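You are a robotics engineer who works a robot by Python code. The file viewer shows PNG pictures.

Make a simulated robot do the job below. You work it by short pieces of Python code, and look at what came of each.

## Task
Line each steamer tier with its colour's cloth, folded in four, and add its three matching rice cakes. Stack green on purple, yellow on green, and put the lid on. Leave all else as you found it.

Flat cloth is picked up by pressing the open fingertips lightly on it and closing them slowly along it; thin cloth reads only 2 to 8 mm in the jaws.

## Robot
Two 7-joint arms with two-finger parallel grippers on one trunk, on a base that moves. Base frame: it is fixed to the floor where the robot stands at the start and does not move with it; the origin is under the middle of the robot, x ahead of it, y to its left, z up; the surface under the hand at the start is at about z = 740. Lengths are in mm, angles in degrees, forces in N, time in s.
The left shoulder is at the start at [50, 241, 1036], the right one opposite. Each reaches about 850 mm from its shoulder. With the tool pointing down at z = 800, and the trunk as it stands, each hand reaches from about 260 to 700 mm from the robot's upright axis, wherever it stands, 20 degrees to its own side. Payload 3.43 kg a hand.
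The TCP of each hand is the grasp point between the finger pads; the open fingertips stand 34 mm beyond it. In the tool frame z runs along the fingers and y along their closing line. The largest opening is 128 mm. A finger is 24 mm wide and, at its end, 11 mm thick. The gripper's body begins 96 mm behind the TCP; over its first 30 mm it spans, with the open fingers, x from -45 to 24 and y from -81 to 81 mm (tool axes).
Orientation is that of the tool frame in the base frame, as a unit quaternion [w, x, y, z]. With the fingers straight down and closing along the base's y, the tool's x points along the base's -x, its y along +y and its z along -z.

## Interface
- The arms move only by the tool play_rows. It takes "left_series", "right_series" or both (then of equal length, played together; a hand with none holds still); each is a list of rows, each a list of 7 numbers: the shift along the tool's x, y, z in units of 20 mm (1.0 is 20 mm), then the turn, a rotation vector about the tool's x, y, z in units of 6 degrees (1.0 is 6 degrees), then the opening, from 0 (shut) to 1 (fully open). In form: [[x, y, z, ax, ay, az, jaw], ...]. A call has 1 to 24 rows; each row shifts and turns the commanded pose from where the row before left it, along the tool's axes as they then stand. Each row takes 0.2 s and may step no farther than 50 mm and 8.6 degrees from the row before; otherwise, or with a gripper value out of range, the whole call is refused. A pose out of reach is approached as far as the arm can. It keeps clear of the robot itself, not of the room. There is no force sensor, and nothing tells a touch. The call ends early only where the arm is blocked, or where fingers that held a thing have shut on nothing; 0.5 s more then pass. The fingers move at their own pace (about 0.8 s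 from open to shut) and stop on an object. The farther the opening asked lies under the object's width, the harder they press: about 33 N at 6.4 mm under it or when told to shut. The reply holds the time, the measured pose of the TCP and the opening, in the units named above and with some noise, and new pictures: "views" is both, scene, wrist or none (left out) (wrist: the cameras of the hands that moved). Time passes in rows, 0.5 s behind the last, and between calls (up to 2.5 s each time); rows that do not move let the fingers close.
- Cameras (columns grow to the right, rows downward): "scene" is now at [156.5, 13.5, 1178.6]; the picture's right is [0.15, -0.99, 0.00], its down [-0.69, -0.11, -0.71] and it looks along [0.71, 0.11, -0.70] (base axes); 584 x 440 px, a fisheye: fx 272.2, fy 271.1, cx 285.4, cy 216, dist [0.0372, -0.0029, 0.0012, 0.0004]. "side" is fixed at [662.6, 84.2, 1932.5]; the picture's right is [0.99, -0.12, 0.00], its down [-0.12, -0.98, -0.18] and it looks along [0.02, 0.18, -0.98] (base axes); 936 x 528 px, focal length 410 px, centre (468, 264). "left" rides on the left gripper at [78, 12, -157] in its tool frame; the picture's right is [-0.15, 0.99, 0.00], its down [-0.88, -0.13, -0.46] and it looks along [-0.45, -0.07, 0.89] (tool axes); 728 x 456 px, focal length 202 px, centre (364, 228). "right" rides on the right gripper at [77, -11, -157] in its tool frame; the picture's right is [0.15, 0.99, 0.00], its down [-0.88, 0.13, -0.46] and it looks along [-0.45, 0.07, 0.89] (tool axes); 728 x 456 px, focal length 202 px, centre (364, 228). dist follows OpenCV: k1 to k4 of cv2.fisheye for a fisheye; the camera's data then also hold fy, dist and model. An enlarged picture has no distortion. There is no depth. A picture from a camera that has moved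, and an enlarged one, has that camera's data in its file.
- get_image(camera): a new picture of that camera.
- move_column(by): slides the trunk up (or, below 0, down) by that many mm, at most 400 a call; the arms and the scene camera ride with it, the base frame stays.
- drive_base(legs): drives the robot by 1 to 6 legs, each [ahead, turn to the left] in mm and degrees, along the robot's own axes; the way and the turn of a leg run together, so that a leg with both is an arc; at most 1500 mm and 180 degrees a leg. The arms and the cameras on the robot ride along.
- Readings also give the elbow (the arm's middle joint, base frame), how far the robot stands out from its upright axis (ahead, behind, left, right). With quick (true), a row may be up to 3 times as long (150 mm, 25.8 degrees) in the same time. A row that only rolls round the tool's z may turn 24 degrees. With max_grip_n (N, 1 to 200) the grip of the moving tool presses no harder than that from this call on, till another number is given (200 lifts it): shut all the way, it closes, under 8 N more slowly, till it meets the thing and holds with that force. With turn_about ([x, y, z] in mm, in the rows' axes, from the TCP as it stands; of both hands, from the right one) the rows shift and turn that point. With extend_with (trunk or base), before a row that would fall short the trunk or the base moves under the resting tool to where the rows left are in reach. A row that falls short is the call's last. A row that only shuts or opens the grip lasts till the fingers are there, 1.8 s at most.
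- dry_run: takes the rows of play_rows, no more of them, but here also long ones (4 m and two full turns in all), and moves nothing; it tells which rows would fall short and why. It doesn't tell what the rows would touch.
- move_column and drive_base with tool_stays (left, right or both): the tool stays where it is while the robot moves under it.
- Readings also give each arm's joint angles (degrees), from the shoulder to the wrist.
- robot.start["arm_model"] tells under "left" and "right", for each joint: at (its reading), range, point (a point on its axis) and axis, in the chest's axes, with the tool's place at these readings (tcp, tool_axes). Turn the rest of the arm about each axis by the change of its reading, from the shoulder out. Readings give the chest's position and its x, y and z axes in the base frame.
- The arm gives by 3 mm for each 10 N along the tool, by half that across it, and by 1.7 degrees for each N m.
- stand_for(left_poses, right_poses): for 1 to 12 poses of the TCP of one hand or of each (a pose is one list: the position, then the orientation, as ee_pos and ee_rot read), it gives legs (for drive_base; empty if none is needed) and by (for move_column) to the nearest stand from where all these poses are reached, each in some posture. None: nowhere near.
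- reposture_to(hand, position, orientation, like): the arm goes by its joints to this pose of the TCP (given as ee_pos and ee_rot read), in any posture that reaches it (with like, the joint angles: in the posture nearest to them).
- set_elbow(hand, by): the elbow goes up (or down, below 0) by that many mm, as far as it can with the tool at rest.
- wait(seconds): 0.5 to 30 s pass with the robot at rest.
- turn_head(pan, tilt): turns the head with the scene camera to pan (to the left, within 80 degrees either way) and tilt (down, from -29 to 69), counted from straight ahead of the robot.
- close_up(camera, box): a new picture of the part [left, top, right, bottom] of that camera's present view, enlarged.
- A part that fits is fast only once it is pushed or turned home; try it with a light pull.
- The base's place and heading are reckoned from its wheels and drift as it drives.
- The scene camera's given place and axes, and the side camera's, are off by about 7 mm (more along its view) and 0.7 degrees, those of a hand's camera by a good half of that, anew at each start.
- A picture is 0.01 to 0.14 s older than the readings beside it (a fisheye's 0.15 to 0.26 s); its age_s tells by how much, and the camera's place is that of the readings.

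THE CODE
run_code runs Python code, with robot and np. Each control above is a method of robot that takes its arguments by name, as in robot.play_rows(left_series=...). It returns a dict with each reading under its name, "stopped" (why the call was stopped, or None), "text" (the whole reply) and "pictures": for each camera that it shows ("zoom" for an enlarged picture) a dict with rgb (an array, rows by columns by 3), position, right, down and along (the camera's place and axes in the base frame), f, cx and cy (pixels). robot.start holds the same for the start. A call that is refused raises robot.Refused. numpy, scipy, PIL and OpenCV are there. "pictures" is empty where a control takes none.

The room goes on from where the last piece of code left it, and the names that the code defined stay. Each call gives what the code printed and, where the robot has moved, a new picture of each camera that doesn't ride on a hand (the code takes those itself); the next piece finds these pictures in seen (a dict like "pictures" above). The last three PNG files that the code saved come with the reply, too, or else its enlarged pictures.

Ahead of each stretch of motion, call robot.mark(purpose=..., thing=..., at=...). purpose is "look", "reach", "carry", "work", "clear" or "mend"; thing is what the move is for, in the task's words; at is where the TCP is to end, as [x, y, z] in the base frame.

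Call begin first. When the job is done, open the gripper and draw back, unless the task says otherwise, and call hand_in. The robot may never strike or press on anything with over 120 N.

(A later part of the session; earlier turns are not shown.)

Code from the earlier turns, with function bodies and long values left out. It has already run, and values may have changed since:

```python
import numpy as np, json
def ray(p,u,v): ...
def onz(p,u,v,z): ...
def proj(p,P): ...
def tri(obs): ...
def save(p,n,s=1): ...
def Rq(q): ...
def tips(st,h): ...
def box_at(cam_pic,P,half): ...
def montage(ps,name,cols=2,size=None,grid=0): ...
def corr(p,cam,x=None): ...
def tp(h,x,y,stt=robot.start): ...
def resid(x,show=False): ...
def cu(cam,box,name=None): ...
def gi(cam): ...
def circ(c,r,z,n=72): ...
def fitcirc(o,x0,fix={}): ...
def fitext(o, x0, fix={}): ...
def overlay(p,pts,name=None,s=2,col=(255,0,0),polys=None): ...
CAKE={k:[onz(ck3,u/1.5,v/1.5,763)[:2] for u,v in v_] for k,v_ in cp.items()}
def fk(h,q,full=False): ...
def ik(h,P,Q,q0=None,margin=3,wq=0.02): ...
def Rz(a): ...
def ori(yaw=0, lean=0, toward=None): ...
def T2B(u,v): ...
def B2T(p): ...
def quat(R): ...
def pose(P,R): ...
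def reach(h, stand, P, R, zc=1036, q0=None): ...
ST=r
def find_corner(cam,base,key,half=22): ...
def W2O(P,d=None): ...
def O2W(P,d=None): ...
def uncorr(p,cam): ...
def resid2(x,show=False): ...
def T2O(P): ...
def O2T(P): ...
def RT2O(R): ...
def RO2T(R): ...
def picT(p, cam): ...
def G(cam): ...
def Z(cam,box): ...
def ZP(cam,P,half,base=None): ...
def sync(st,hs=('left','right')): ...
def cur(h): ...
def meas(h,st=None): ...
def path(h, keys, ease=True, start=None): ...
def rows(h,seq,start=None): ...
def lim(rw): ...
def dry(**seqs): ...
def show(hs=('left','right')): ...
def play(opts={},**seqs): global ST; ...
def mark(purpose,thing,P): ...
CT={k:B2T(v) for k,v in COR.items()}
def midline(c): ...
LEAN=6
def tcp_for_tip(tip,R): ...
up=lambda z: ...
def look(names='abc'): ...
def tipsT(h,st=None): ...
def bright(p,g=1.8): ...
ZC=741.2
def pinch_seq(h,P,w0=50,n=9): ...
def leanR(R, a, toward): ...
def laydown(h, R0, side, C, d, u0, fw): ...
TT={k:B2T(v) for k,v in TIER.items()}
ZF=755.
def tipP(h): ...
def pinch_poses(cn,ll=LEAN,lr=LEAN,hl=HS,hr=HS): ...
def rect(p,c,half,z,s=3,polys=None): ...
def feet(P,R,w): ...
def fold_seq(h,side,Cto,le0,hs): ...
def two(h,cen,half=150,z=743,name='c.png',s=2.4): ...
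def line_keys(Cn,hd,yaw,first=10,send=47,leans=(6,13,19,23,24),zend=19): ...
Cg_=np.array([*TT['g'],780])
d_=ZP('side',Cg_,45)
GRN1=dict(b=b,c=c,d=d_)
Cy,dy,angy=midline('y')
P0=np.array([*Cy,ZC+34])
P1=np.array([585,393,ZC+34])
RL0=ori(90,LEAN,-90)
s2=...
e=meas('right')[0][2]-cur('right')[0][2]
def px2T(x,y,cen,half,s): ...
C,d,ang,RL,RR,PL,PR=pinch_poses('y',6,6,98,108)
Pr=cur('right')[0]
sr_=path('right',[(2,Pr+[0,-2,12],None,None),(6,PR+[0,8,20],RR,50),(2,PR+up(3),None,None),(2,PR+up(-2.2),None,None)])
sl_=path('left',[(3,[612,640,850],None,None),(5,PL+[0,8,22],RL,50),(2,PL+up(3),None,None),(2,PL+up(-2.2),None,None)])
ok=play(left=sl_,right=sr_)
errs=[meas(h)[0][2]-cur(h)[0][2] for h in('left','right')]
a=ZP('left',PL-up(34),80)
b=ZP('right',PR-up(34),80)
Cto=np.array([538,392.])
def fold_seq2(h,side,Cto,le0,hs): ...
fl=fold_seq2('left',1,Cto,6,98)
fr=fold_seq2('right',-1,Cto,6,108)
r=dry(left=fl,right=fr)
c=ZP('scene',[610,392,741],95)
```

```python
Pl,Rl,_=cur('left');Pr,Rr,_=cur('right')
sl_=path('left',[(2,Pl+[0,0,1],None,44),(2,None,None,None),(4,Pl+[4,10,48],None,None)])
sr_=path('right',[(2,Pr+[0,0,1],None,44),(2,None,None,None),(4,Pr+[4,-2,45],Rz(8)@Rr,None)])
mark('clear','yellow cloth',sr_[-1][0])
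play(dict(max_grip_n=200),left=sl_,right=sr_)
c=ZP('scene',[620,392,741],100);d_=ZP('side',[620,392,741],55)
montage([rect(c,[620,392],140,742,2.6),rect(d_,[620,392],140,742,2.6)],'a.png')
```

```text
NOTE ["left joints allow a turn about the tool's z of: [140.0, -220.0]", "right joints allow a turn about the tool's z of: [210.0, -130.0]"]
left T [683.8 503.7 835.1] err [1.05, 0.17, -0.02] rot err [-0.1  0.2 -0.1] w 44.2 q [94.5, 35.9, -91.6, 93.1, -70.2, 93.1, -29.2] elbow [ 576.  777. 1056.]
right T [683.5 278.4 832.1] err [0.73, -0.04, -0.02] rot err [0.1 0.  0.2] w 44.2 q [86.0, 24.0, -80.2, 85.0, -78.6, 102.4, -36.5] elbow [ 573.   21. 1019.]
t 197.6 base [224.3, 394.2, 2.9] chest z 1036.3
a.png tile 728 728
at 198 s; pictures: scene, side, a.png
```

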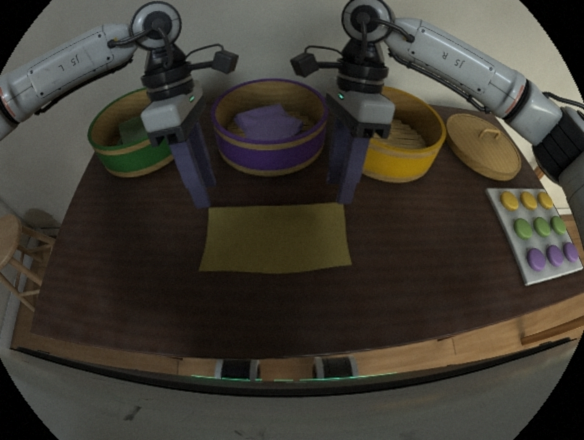

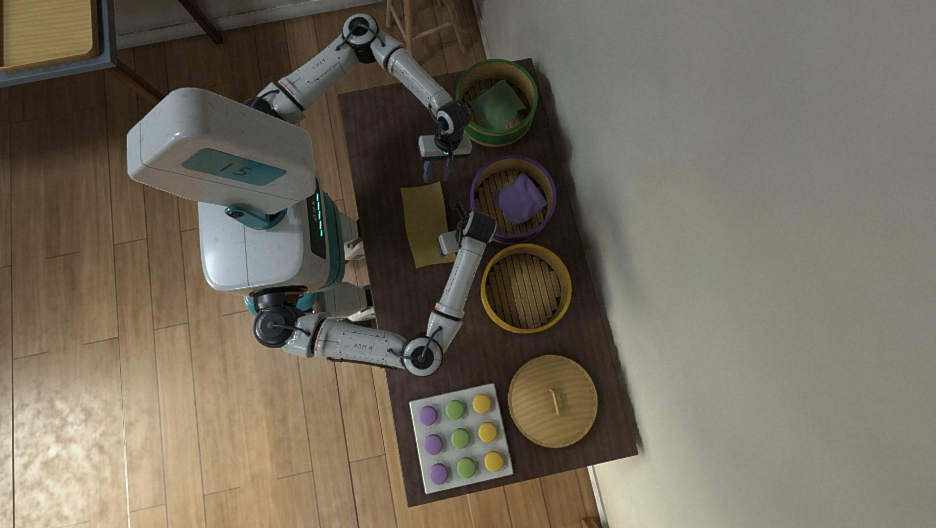

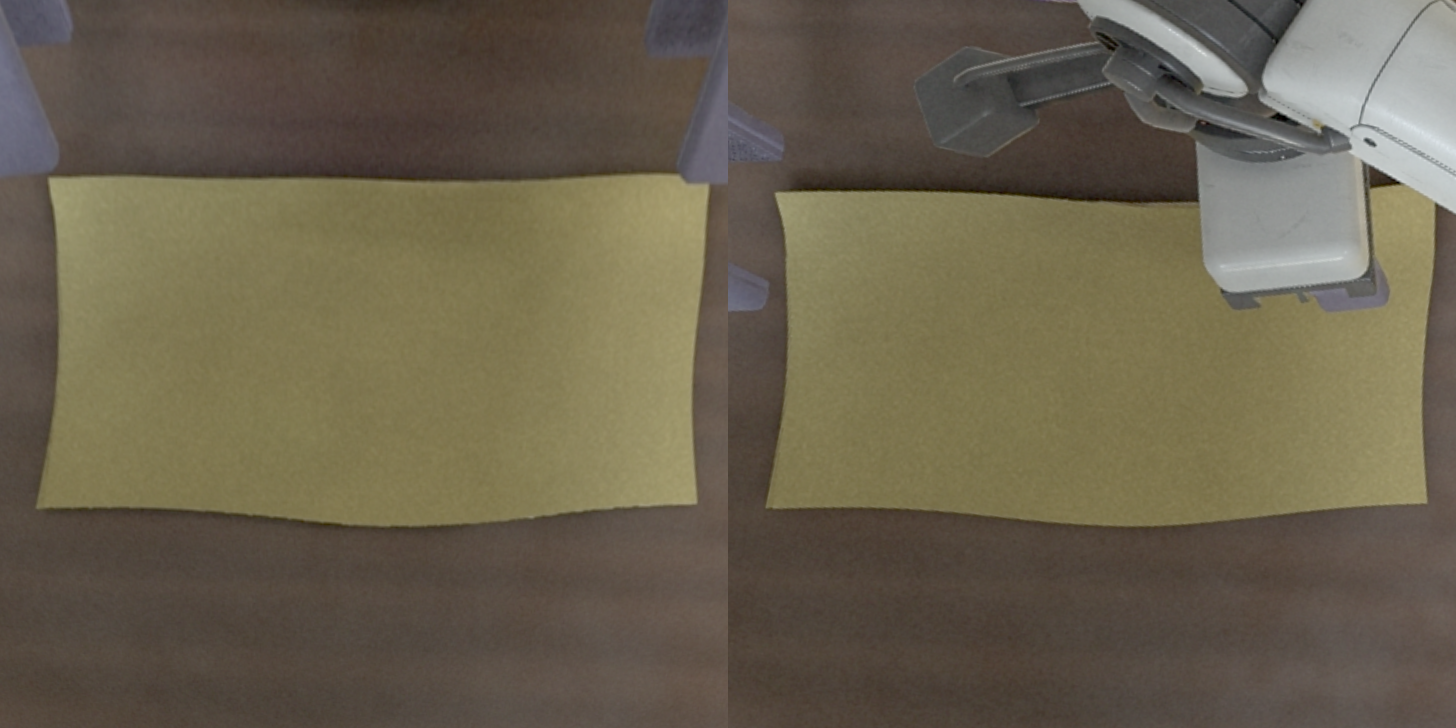

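```python
RS=ori(-1.5,6);PS=tcp_for_tip([614,387.8,741.9+1.25],RS)
sl_=path('left',[(4,[670,560,850],None,None),(16,[640,720,900],RL0,50)])
sr_=path('right',[(15,PS+[0,-3,25],RS,50),(3,PS+up(2),None,None),(2,PS+up(-2.6),None,None)])
mark('reach','yellow cloth',PS)
ok=play(left=sl_,right=sr_)
e=meas('right')[0][2]-cur('right')[0][2]
if ok and 1<e<4:
    mark('work','yellow cloth',PS)
    p,r_,_=cur('right');play(right=[(p,r_,w) for w in np.linspace(50,16,9)[1:]])
c=ZP('scene',PS-up(34),75);save(bright(c),'b.png',1.3)
b=ZP('right',PS-up(34),80);save(bright(b),'a.png',1.4)
```

```text
NOTE ["left joints allow a turn about the tool's z of: [120.0, -220.0]", "right joints allow a turn about the tool's z of: [260.0, -90.0]"]
left T [640.4 720.4 900.1] err [0.44, 0.4, 0.1] rot err [-0.  -0.1 -0. ] w 50.2 q [100.6, 77.0, -83.1, 113.4, -76.1, 100.9, -48.8] elbow [ 406.  916. 1055.]
right T [611.2 387.8 776.9] err [0.74, -0.11, 2.54] rot err [ 0.   0.1 -0.1] w 46.4 q [84.0, 11.1, -88.9, 108.2, -101.4, 92.4, -84.1] elbow [ 591.   88. 1004.]
t 202.3 base [224.3, 394.2, 2.9] chest z 1036.2
NOTE ["right joints allow a turn about the tool's z of: [260.0, -90.0]"]
right T [611.3 387.5 776.9] err [0.81, -0.42, 2.54] rot err [ 0.   0.1 -0.1] w 15.4 q [84.0, 11.3, -88.9, 108.3, -101.4, 92.3, -84.1] elbow [ 591.   87. 1004.]
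t 204.5 base [224.3, 394.2, 2.9] chest z 1036.1
at 205 s; pictures: scene, side, b.png, a.png
```

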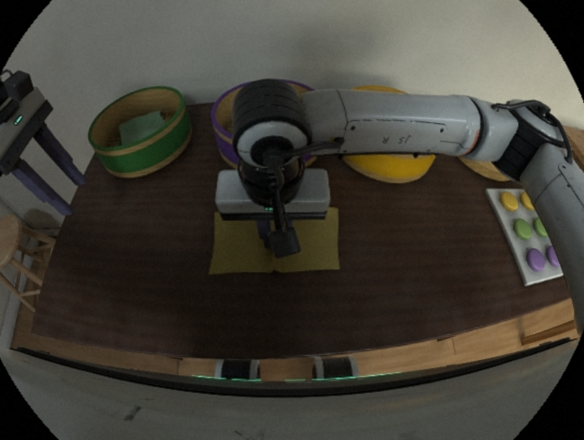

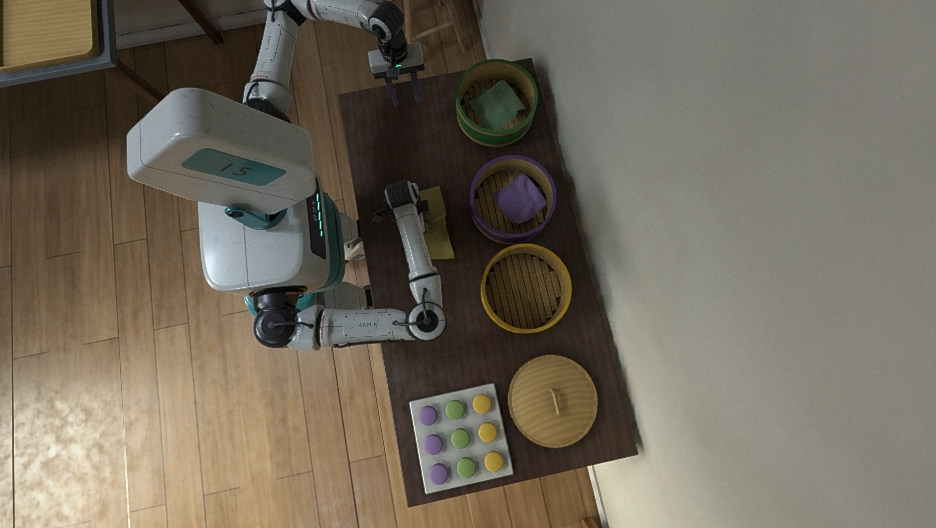

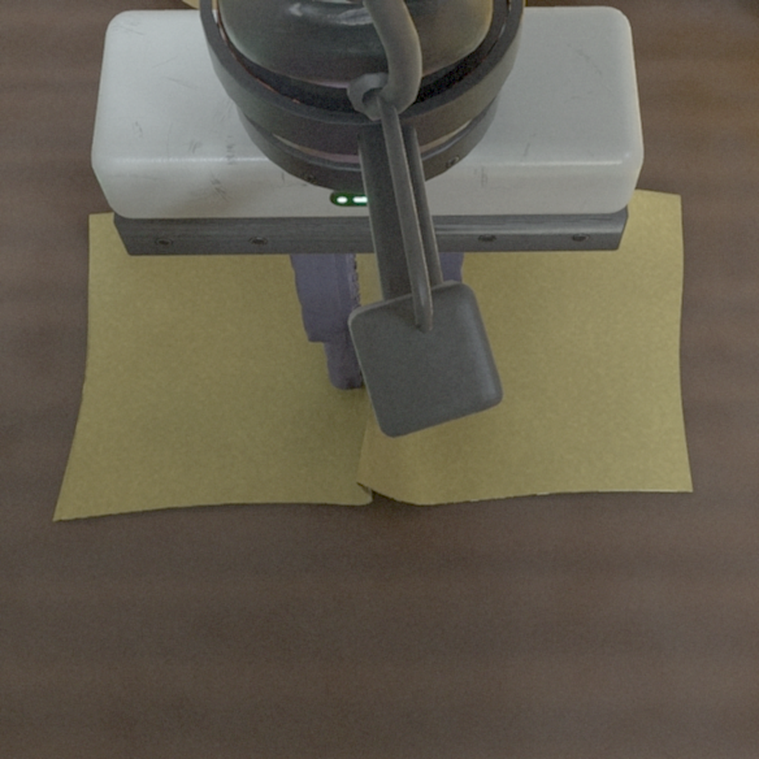

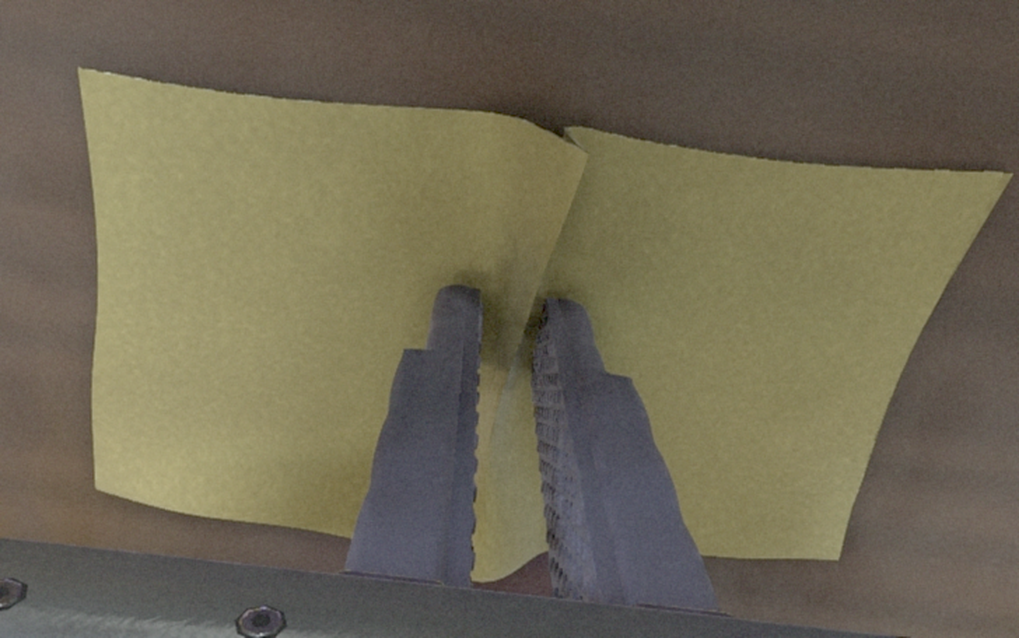

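```python
p,r_,_=cur('right');play(dict(max_grip_n=15),right=[(p,r_,0),(p,r_,0)])
c=ZP('scene',PS-up(34),75);b=ZP('right',PS-up(34),80);im1=[bright(c),bright(b)]
if ST['right_grip_width']<6:
    mark('carry','yellow cloth',PS+up(28))
    play(right=path('right',[(2,PS+up(2),None,None),(4,PS+up(28),None,None)]))
Pt=tipP('right')
c=ZP('scene',Pt-up(20),65);b=ZP('right',Pt-up(10),80)
montage(im1+[bright(c),bright(b)],'a.png')
```

```text
NOTE ["right joints allow a turn about the tool's z of: [260.0, -90.0]"]
right T [611.3 388.  776.9] err [0.86, 0.08, 2.54] rot err [-0.1  0.2 -0.1] w 3.4 q [84.0, 11.0, -88.9, 108.1, -101.3, 92.5, -84.2] elbow [ 591.   89. 1004.]
t 206.5 base [224.3, 394.2, 2.9] chest z 1036.2
NOTE ["right joints allow a turn about the tool's z of: [260.0, -80.0]"]
right T [611.1 387.4 805.4] err [0.7, -0.51, 0.44] rot err [-0.2  0.2  0. ] w 3.4 q [86.7, 10.9, -86.2, 108.4, -97.9, 94.8, -84.1] elbow [ 592.   89. 1020.]
t 207.9 base [224.3, 394.2, 2.9] chest z 1036.1
a.png tile 728 584
at 208 s; pictures: scene, side, a.png
```

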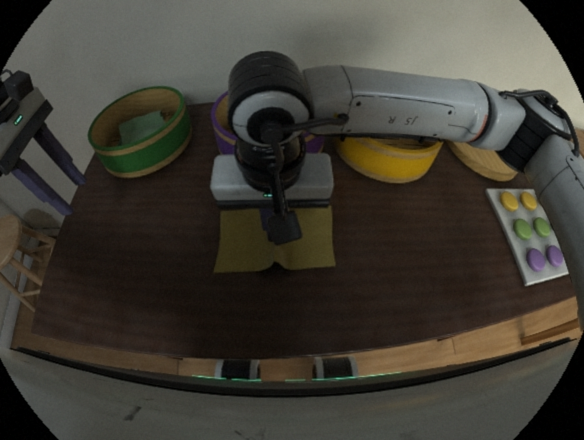

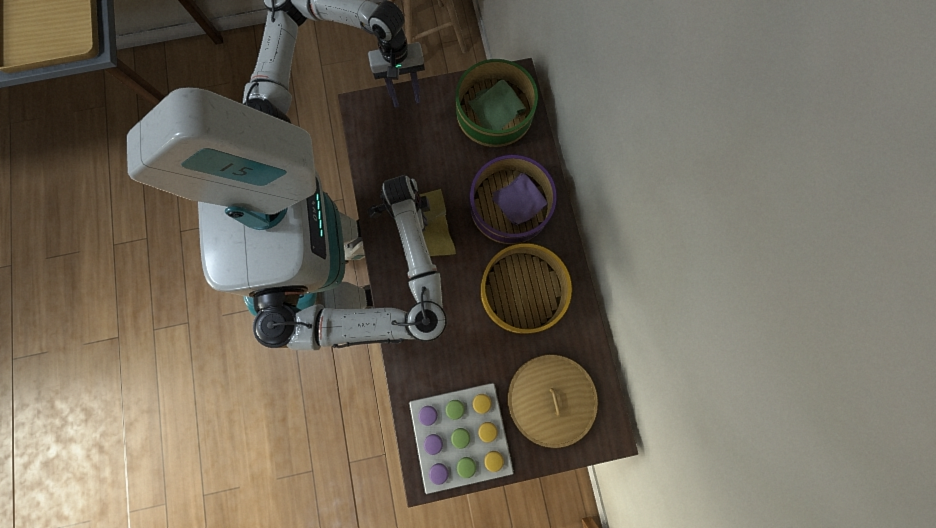

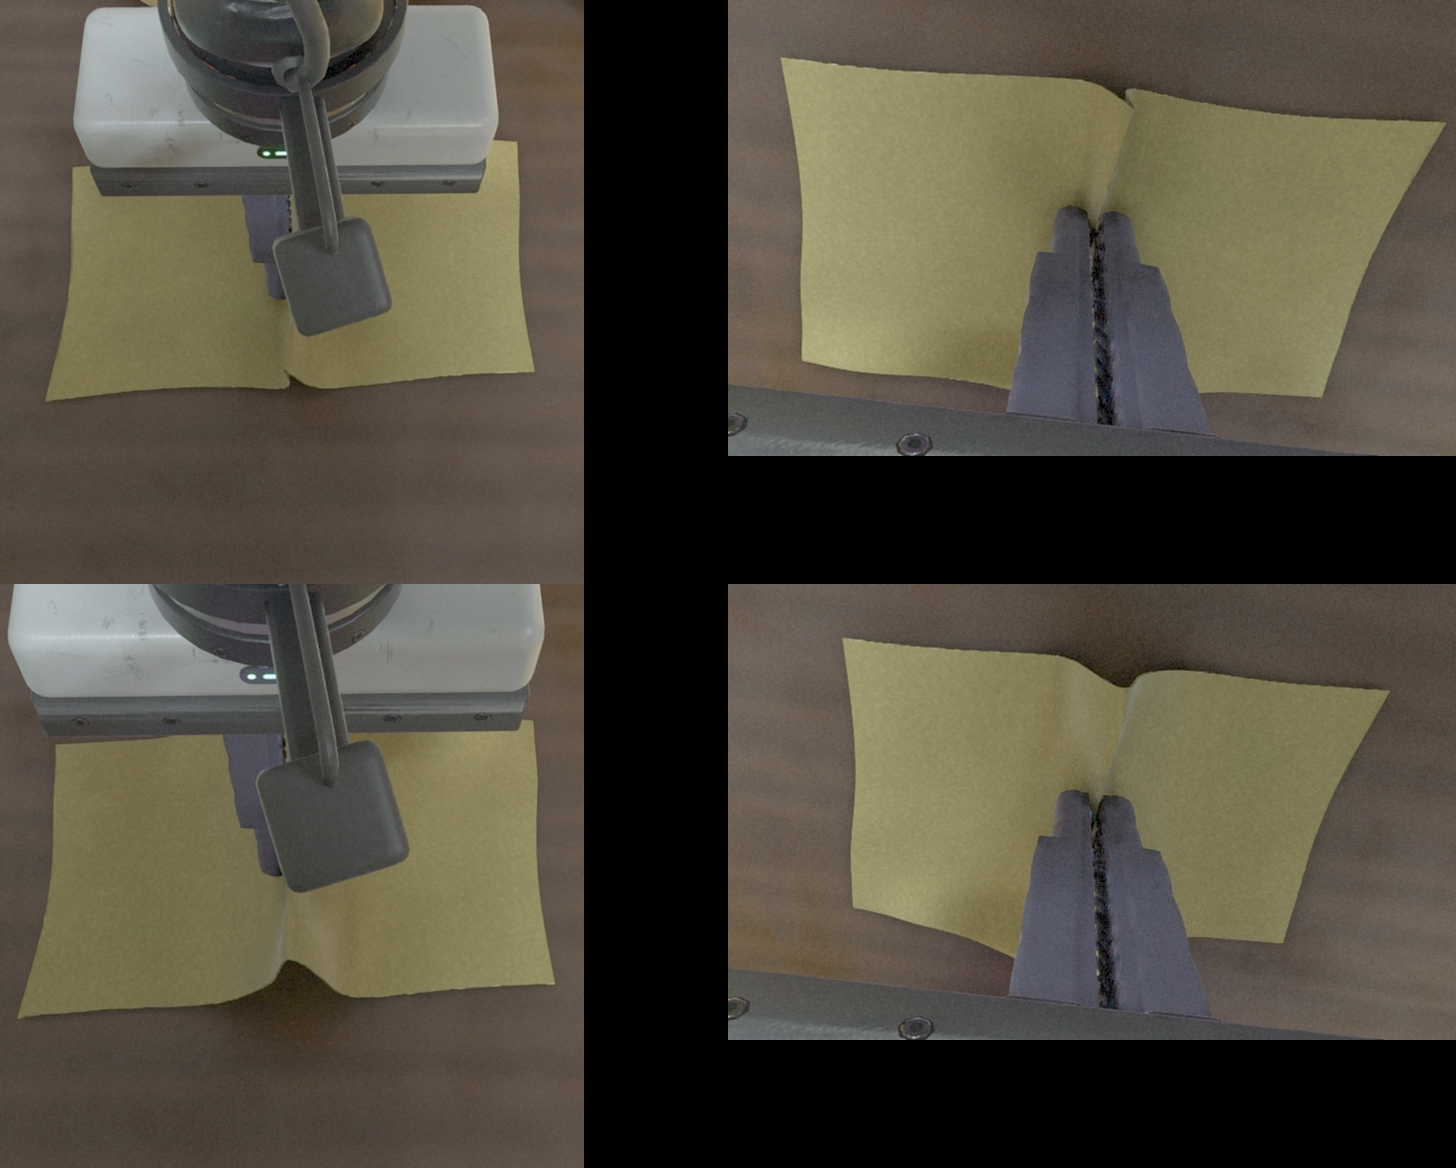

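```python
def line_keys2(Cn,hd,Rh,first,send,leans,zend=16):
    f=np.array([np.cos(np.radians(hd)),np.sin(np.radians(hd))]);keys=[]
    for n,s,z,le in zip((first,4,4,4,4),(-195,-115,-52,0,send),(895,890,850,806,ZF+zend),leans):
        R=leanR(Rh,le,hd);keys.append((n,tcp_for_tip([*(Cn+s*f),z],R),R,None))
    return keys
keys=[(6,PS+[2,-3,105],None,None),(3,PS+[8,-35,142],Rz(-12)@RS,None)]+line_keys2(TT['y']+[0,6],0,Rz(-88.5)@RS,12,44,(3,6,8,10,10))
sr_=path('right',keys);r=dry(right=sr_);print(lim(rows('right',sr_)[0]))
if 'every row is in reach' in r['text']:
    mark('carry','yellow cloth',sr_[-1][0]);play(right=sr_[:21]) and play(right=sr_[21:])
Cy_=np.array([*TT['y'],780])
c=ZP('scene',Cy_,65);save(bright(c),'b.png',1.3)
b=ZP('right',Cy_-up(25),120);save(bright(b),'a.png',1.5)
d_=ZP('side',Cy_,50);save(bright(d_),'c.png')
```

```text
right 24 rows, max step (np.float64(46.8), np.float64(16.1))
every row is in reach
(np.float64(23.9), np.float64(8.2))
NOTE ["right joints allow a turn about the tool's z of: [200.0, -140.0]"]
right T [658.7 141.4 928.9] err [0.6, -0.75, 0.13] rot err [-0.2  0.3 -0.1] w 3.2 q [106.8, 47.5, -86.5, 109.9, -79.3, 105.0, -29.1] elbow [ 492.  -83. 1101.]
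t 212.5 base [224.3, 394.2, 2.9] chest z 1035.6
NOTE ["right joints allow a turn about the tool's z of: [230.0, -110.0]"]
right T [893.4 141.5 805.1] err [0.4, -0.62, 0.8] rot err [-0.2 -0.1 -0.1] w 3.4 q [91.5, 20.4, -93.6, 51.9, -97.3, 82.7, -59.7] elbow [ 581.   38. 1043.]
t 216.1 base [224.3, 394.2, 2.9] chest z 1036.2
at 216 s; pictures: scene, side, b.png, a.png, c.png
```

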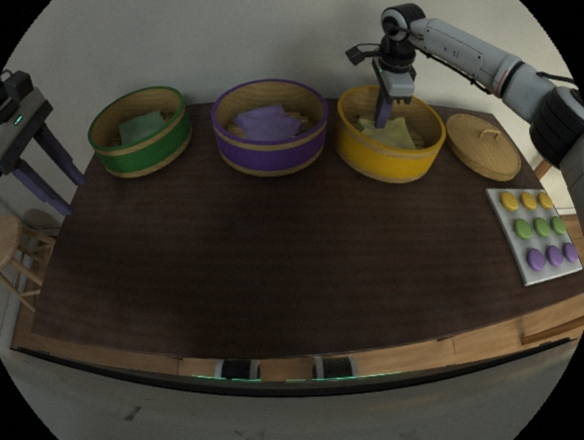

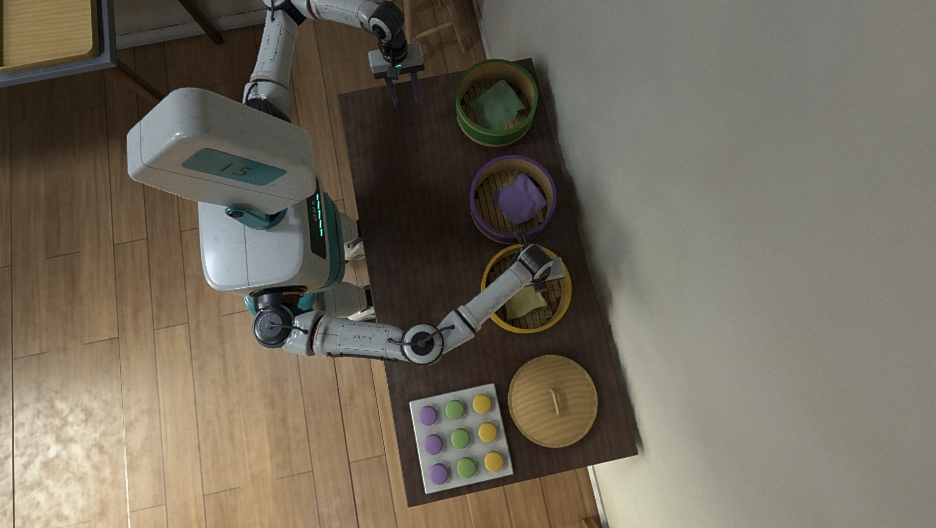

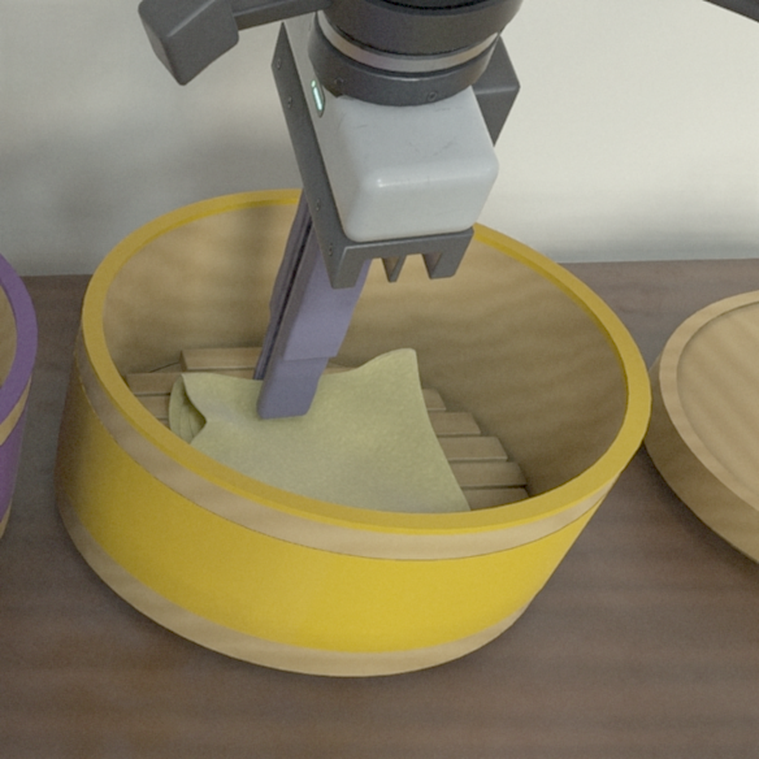

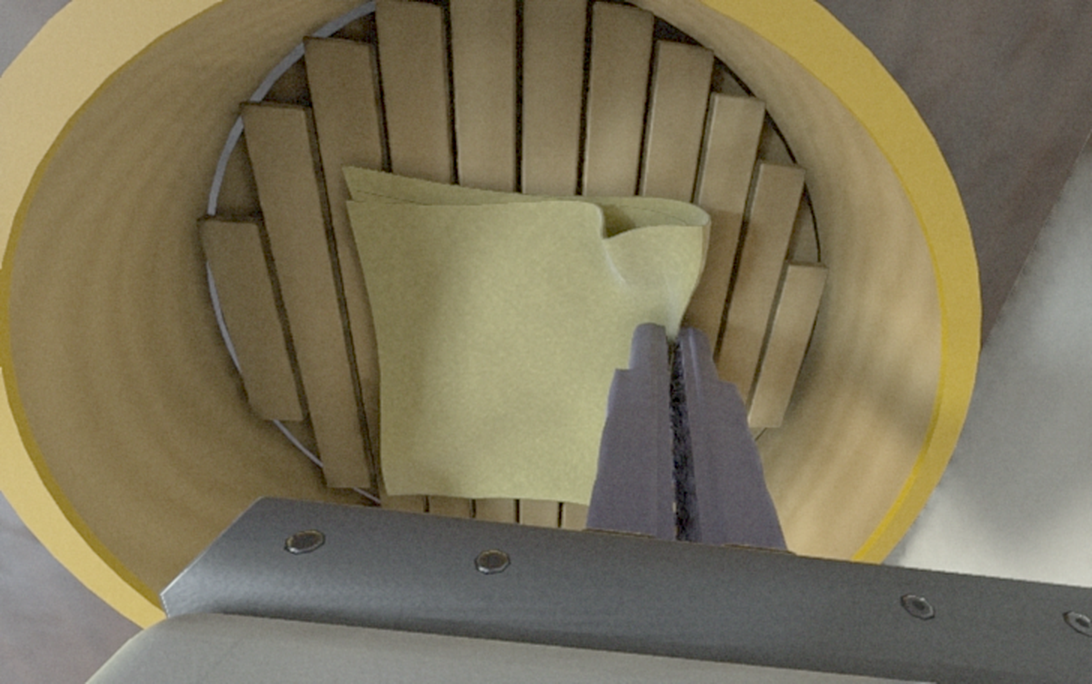

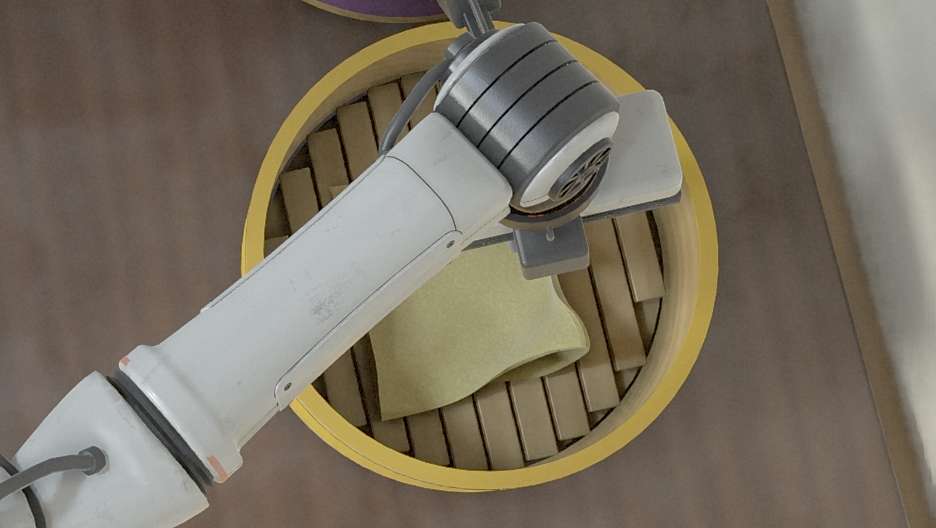

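```python
P,R,_=cur('right')
mark('clear','yellow cloth',P+[-30,0,112])
play(dict(max_grip_n=200),right=path('right',[(3,P+[3,0,4],None,42),(1,None,None,None),(4,P+[-2,0,48],None,None),(4,P+[-30,0,112],None,50)]))
c=ZP('scene',Cy_,60);save(bright(c),'b.png',1.3)
b=ZP('right',Cy_-up(25),85);save(bright(b),'a.png',1.5)
gT=ZP('side',Cg_,45)
montage([rect(GRN1['b'],TT['g'],120,762,3),rect(gT,TT['g'],120,762,3)],'c.png')
```

```text
NOTE ["right joints allow a turn about the tool's z of: [230.0, -110.0]"]
right T [863.5 140.9 916.9] err [0.42, -1.28, 0.6] rot err [-0.1 -0.  -0. ] w 50.2 q [102.0, 24.6, -90.3, 60.3, -93.5, 94.4, -56.9] elbow [ 566.   18. 1096.]
t 219.0 base [224.3, 394.2, 2.9] chest z 1036.1
c.png tile 720 720
at 219 s; pictures: scene, side, b.png, a.png, c.png
```

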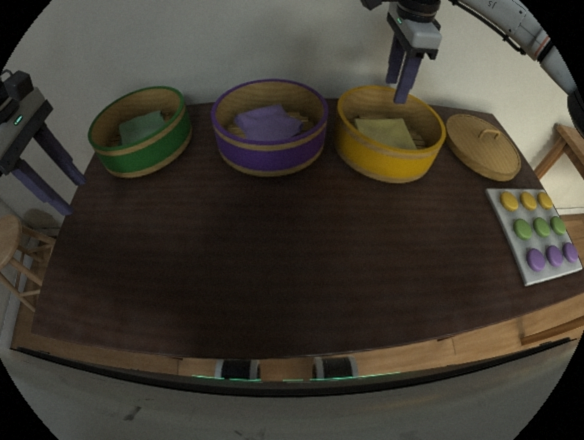

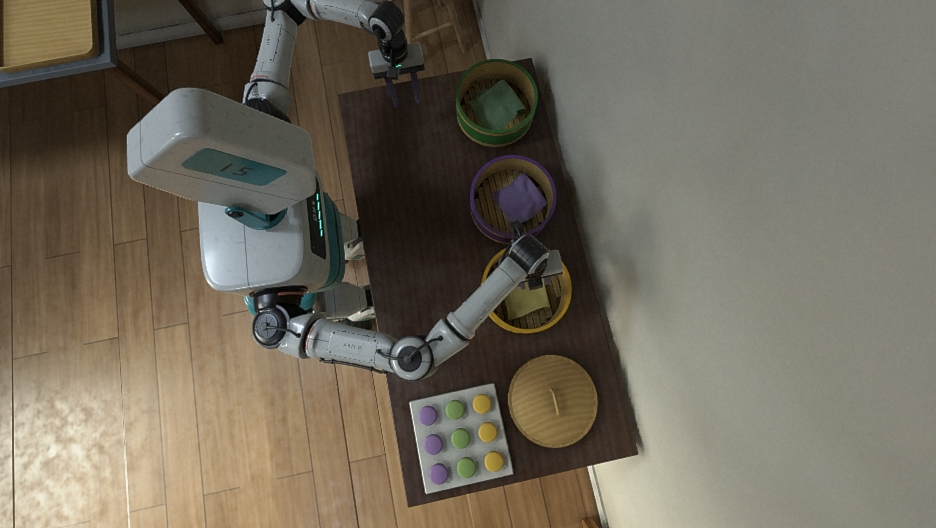

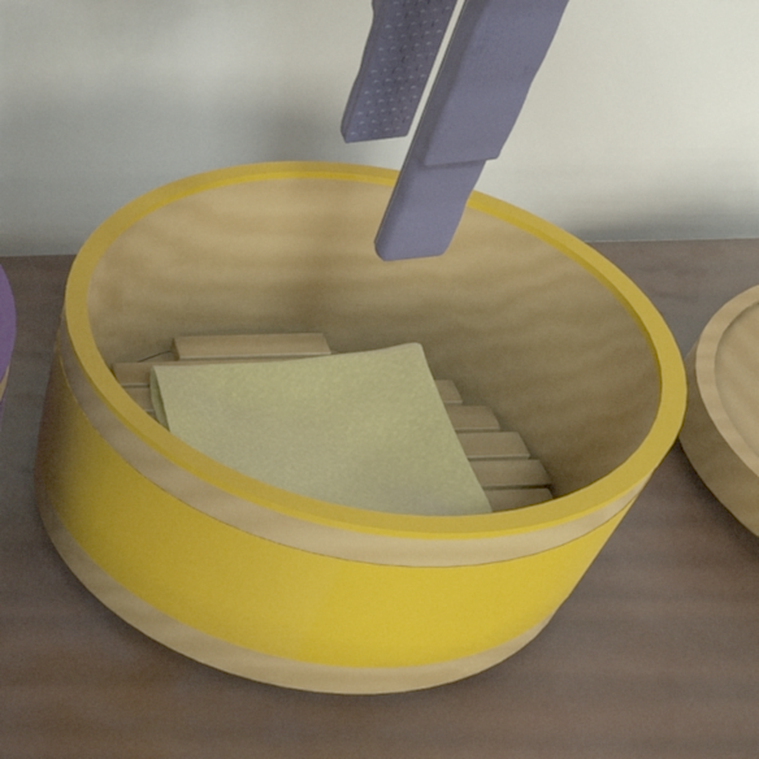

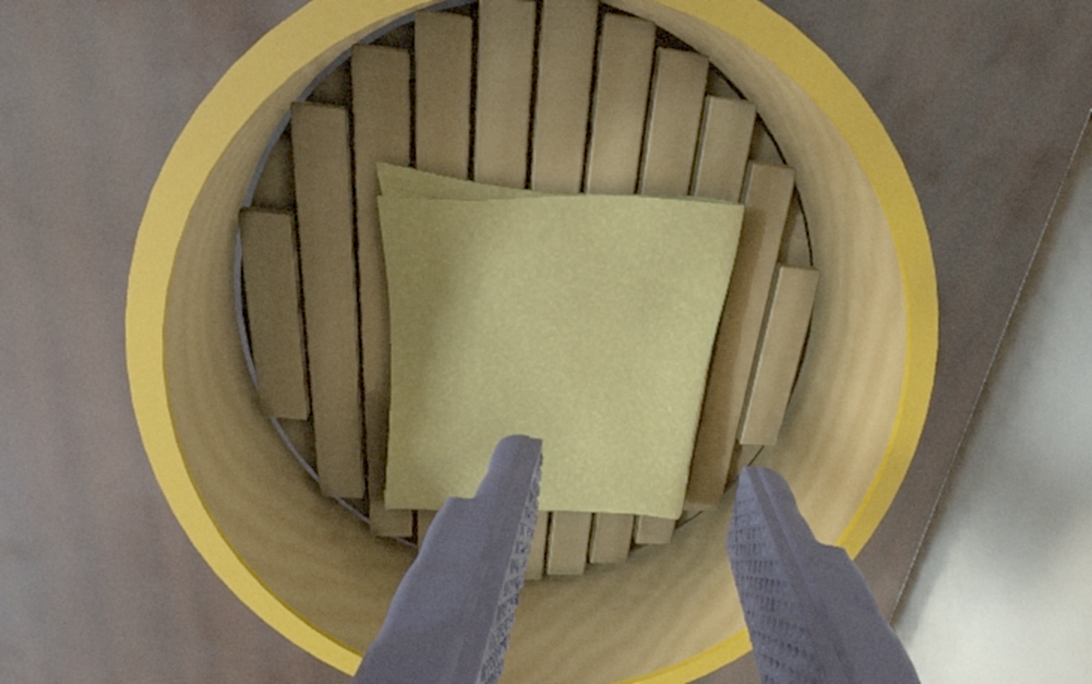

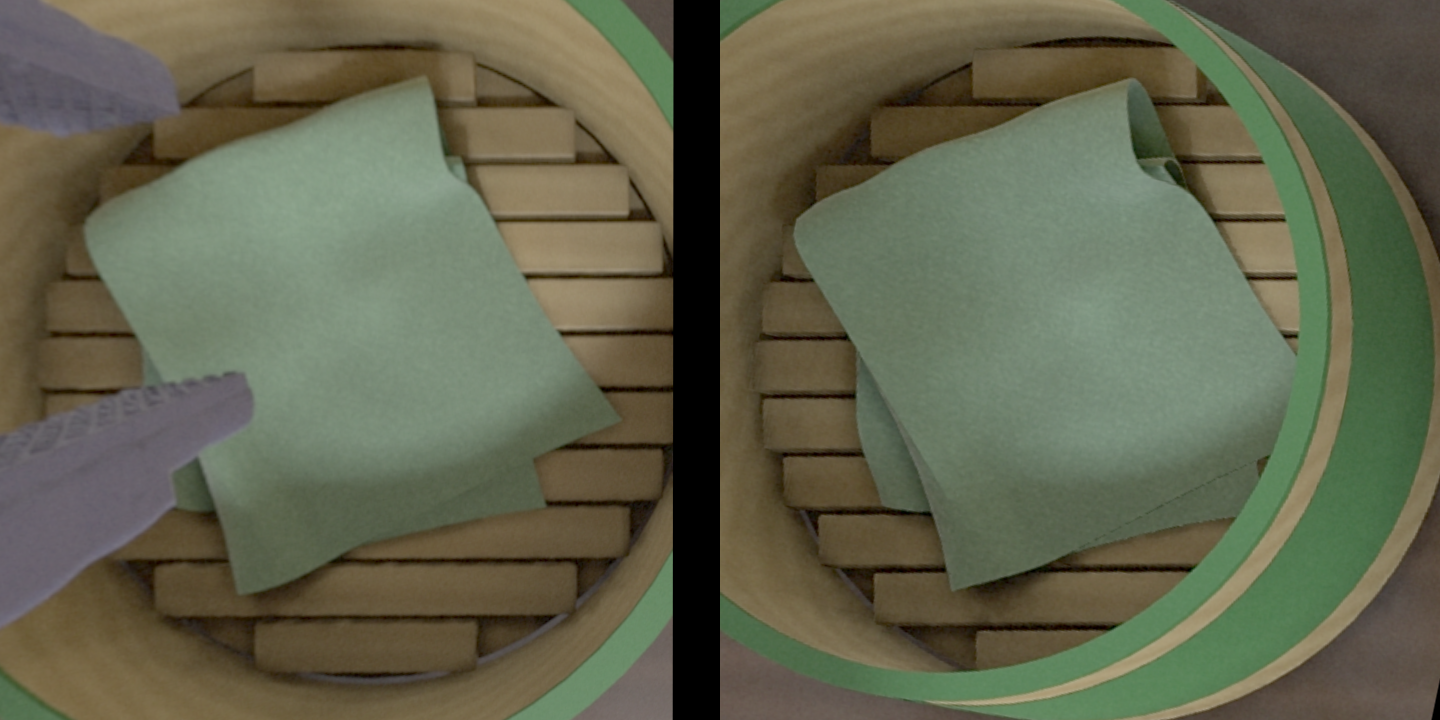

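```python
gc=px2T(622,420,TT['g'],120,3);gcl=px2T(85,225,TT['g'],120,3)
gcX,e=tri([(GRN1['b'],631/1.5,68/1.5),(GRN1['d'],470,430)]);print(gc,'corner by hand camera at floor height',onz(GRN1['b'],631/1.5,68/1.5,757))
gc=onz(GRN1['b'],631/1.5,68/1.5,757)[:2]
dg_=(gcl-gc)/np.linalg.norm(gcl-gc);hdg=np.degrees(np.arctan2(dg_[1],dg_[0]));print(hdg)
W0=40
tipc=gc+dg_*(21+5.5+W0/2)
RG=leanR(ori(hdg+90,7,hdg-90),-1.7,hdg+180)
print('finger heights',[round(f[:,2].min(),2) for f in feet(np.zeros(3),RG,W0)],[f.mean(0)[:2]@dg_ for f in feet(np.zeros(3),RG,W0)])
PG=tcp_for_tip([*tipc,756.3+1.5],RG)
save(rect(GRN1['b'],TT['g'],120,758,3,feet(PG,RG,W0)),'a.png')
sl_=path('left',[(8,[790,690,915],Rz(-25)@RG,W0),(6,PG+[-12,0,85],RG,None),(5,PG+up(3),None,None),(2,PG+up(-2.3),None,None)])
r=dry(left=sl_)
```

```text
[880.9 615.1] corner by hand camera at floor height [880.8 615.2 757. ]
70.00581345750554
finger heights [np.float64(-36.11), np.float64(-34.6)] [np.float64(-24.48764247543311), np.float64(26.489910390655467)]
left 21 rows, max step (np.float64(23.0), np.float64(6.8))
every row is in reach
at 219 s; pictures: scene, side, a.png
```

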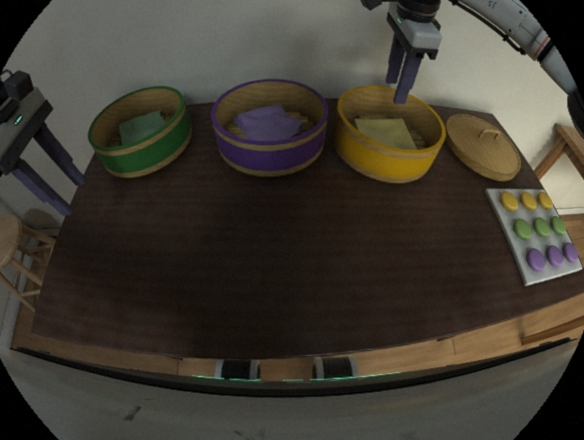

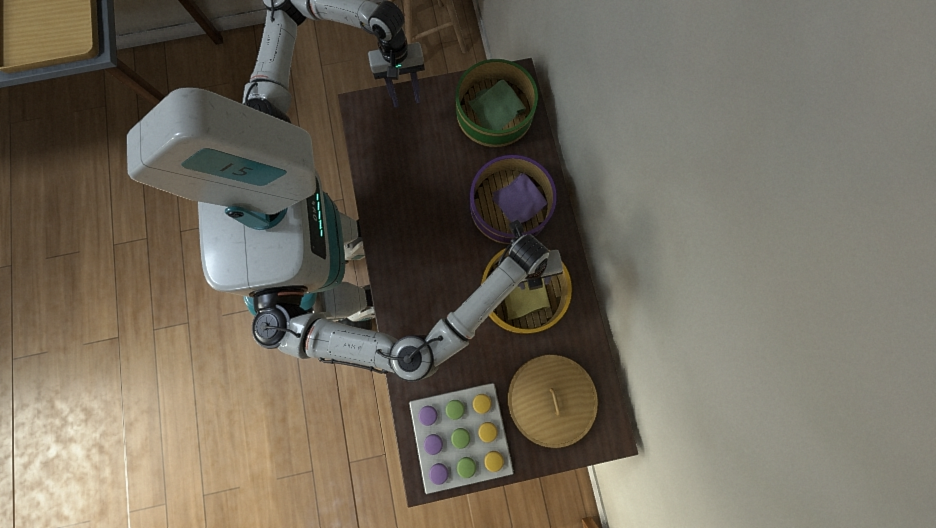

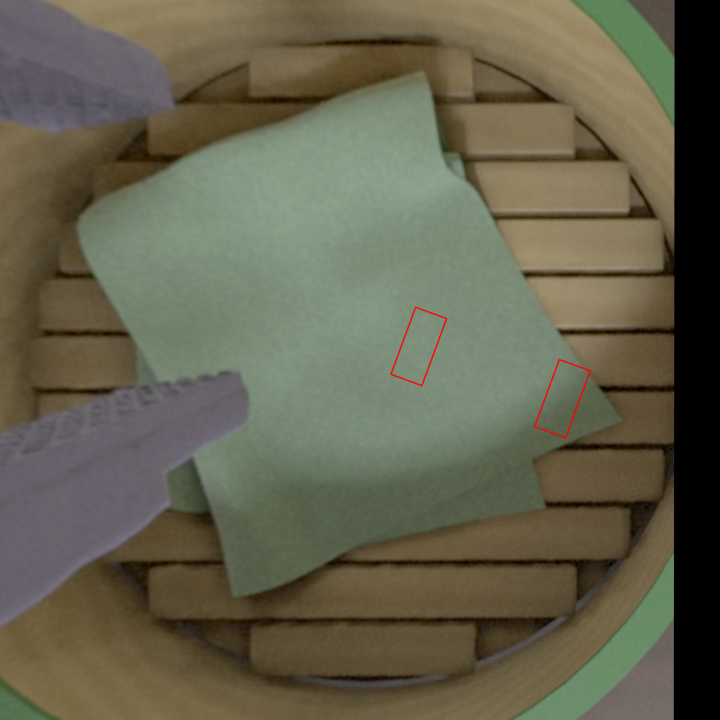

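```python
p=G('side'); save(p,'side.png',1.5)
p=G('scene'); save(p,'scene.png',2)
p=G('left'); save(p,'left.png',1.5)
```

```text
at 219 s; pictures: side.png, scene.png, left.png
```

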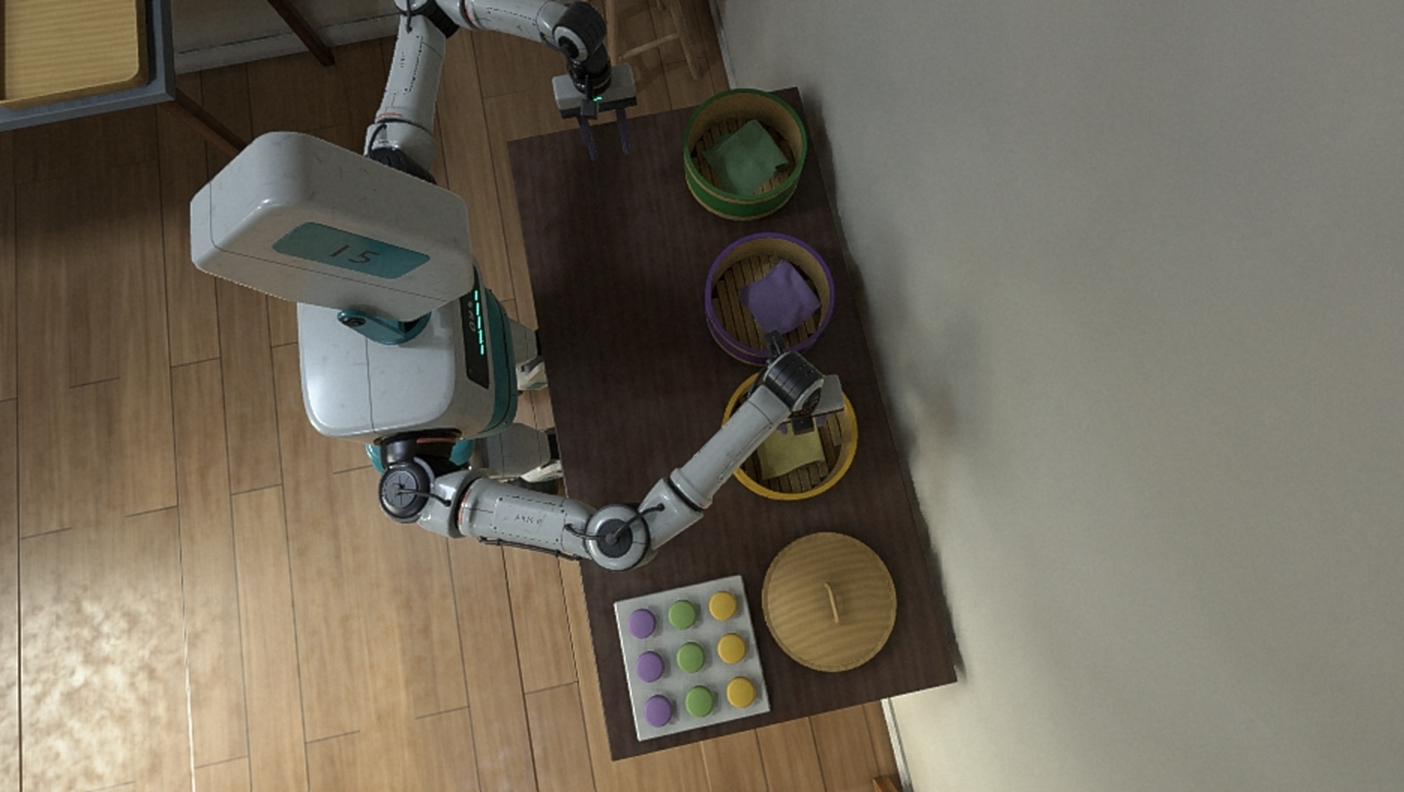

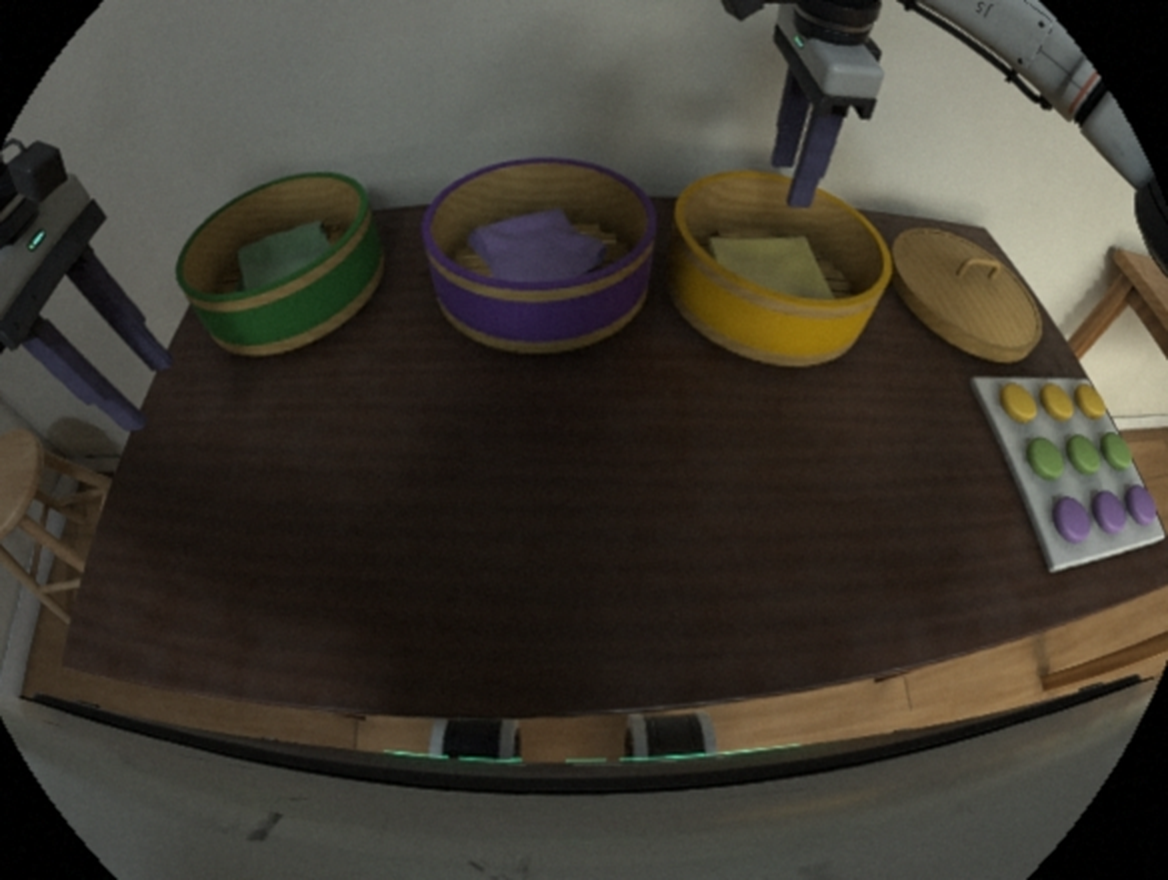

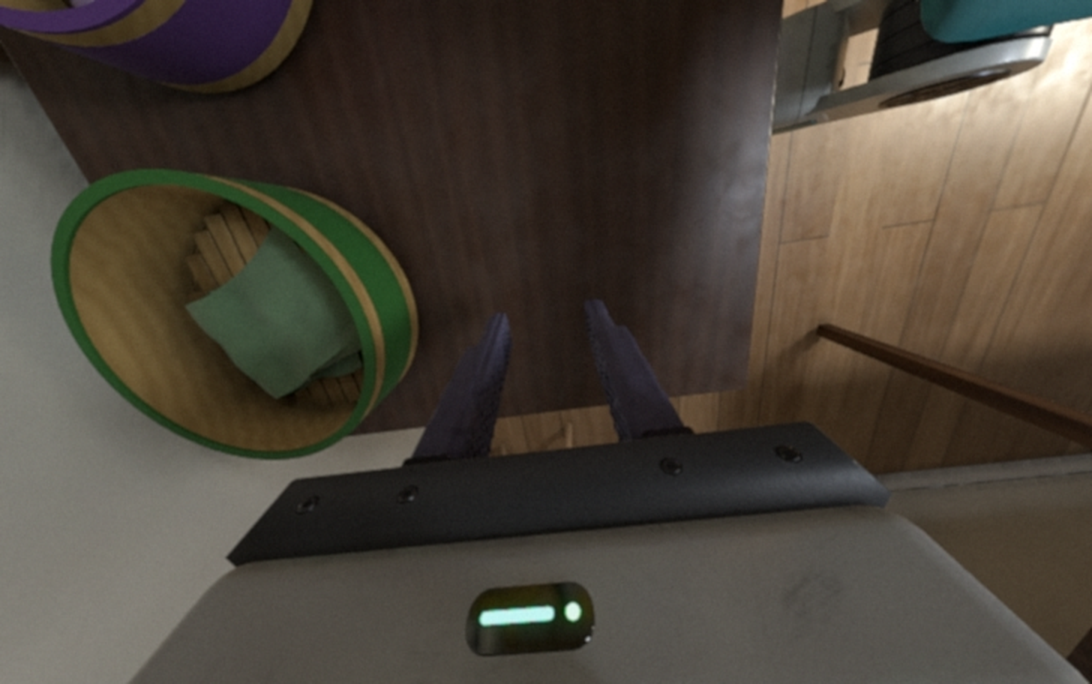

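```python
print(CT); print(CAKE); print(gc,dg_,W0,PG)
pg=ZP('side',[*TT['green'][:2],760],45) if isinstance(TT,dict) and 'green' in TT else None
print(TT)
```

```text
{'gNL': array([461.5, 816.5]), 'gFL': array([713.1, 800.7]), 'gFR': array([700.4, 551.3]), 'gNR': array([449.5, 566.4]), 'pNL': array([455.4, 519.3]), 'pFL': array([707.3, 517.4]), 'pFR': array([707.4, 267.9]), 'pNR': array([455.2, 269.6]), 'yNL': array([460.7, 514. ]), 'yFL': array([708.8, 519.7]), 'yFR': array([710.7, 268.7]), 'yNR': array([463.1, 265.4])}
{'p': [array([535.6, -98.7]), array([ 542.2, -173.1]), array([ 548.7, -247.6])], 'g': [array([610. , -92.4]), array([ 616.6, -166.5]), array([ 623.1, -241. ])], 'y': [array([684.5, -85.7]), array([ 691. , -160.1]), array([ 697.5, -234.7])]}
[880.8 615.2] [0.3 0.9] 40 [892.4 659.4 791.5]
{'y': array([854.9, 132.6]), 'p': array([878.5, 392.2]), 'g': array([900.9, 702.5])}
at 219 s; pictures: none, as the robot has not moved
```

```python
pg=ZP('side',[*TT['g'],760],42);pp=ZP('side',[*TT['p'],760],42)
pl=ZP('left',[*TT['g'],760],80)
i1=rect(pg,TT['g'],125,760,3,feet(PG,RG,W0));i2=rect(pp,TT['p'],125,765,3);i3=rect(pl,TT['g'],125,762,3,feet(PG,RG,W0));i4=rect(ZP('scene',[*TT['g'],760],55),TT['g'],125,762,3)
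montage([i1,i2,i3,i4],'c.png')
```

```text
c.png tile 750 750
at 219 s; pictures: c.png
```

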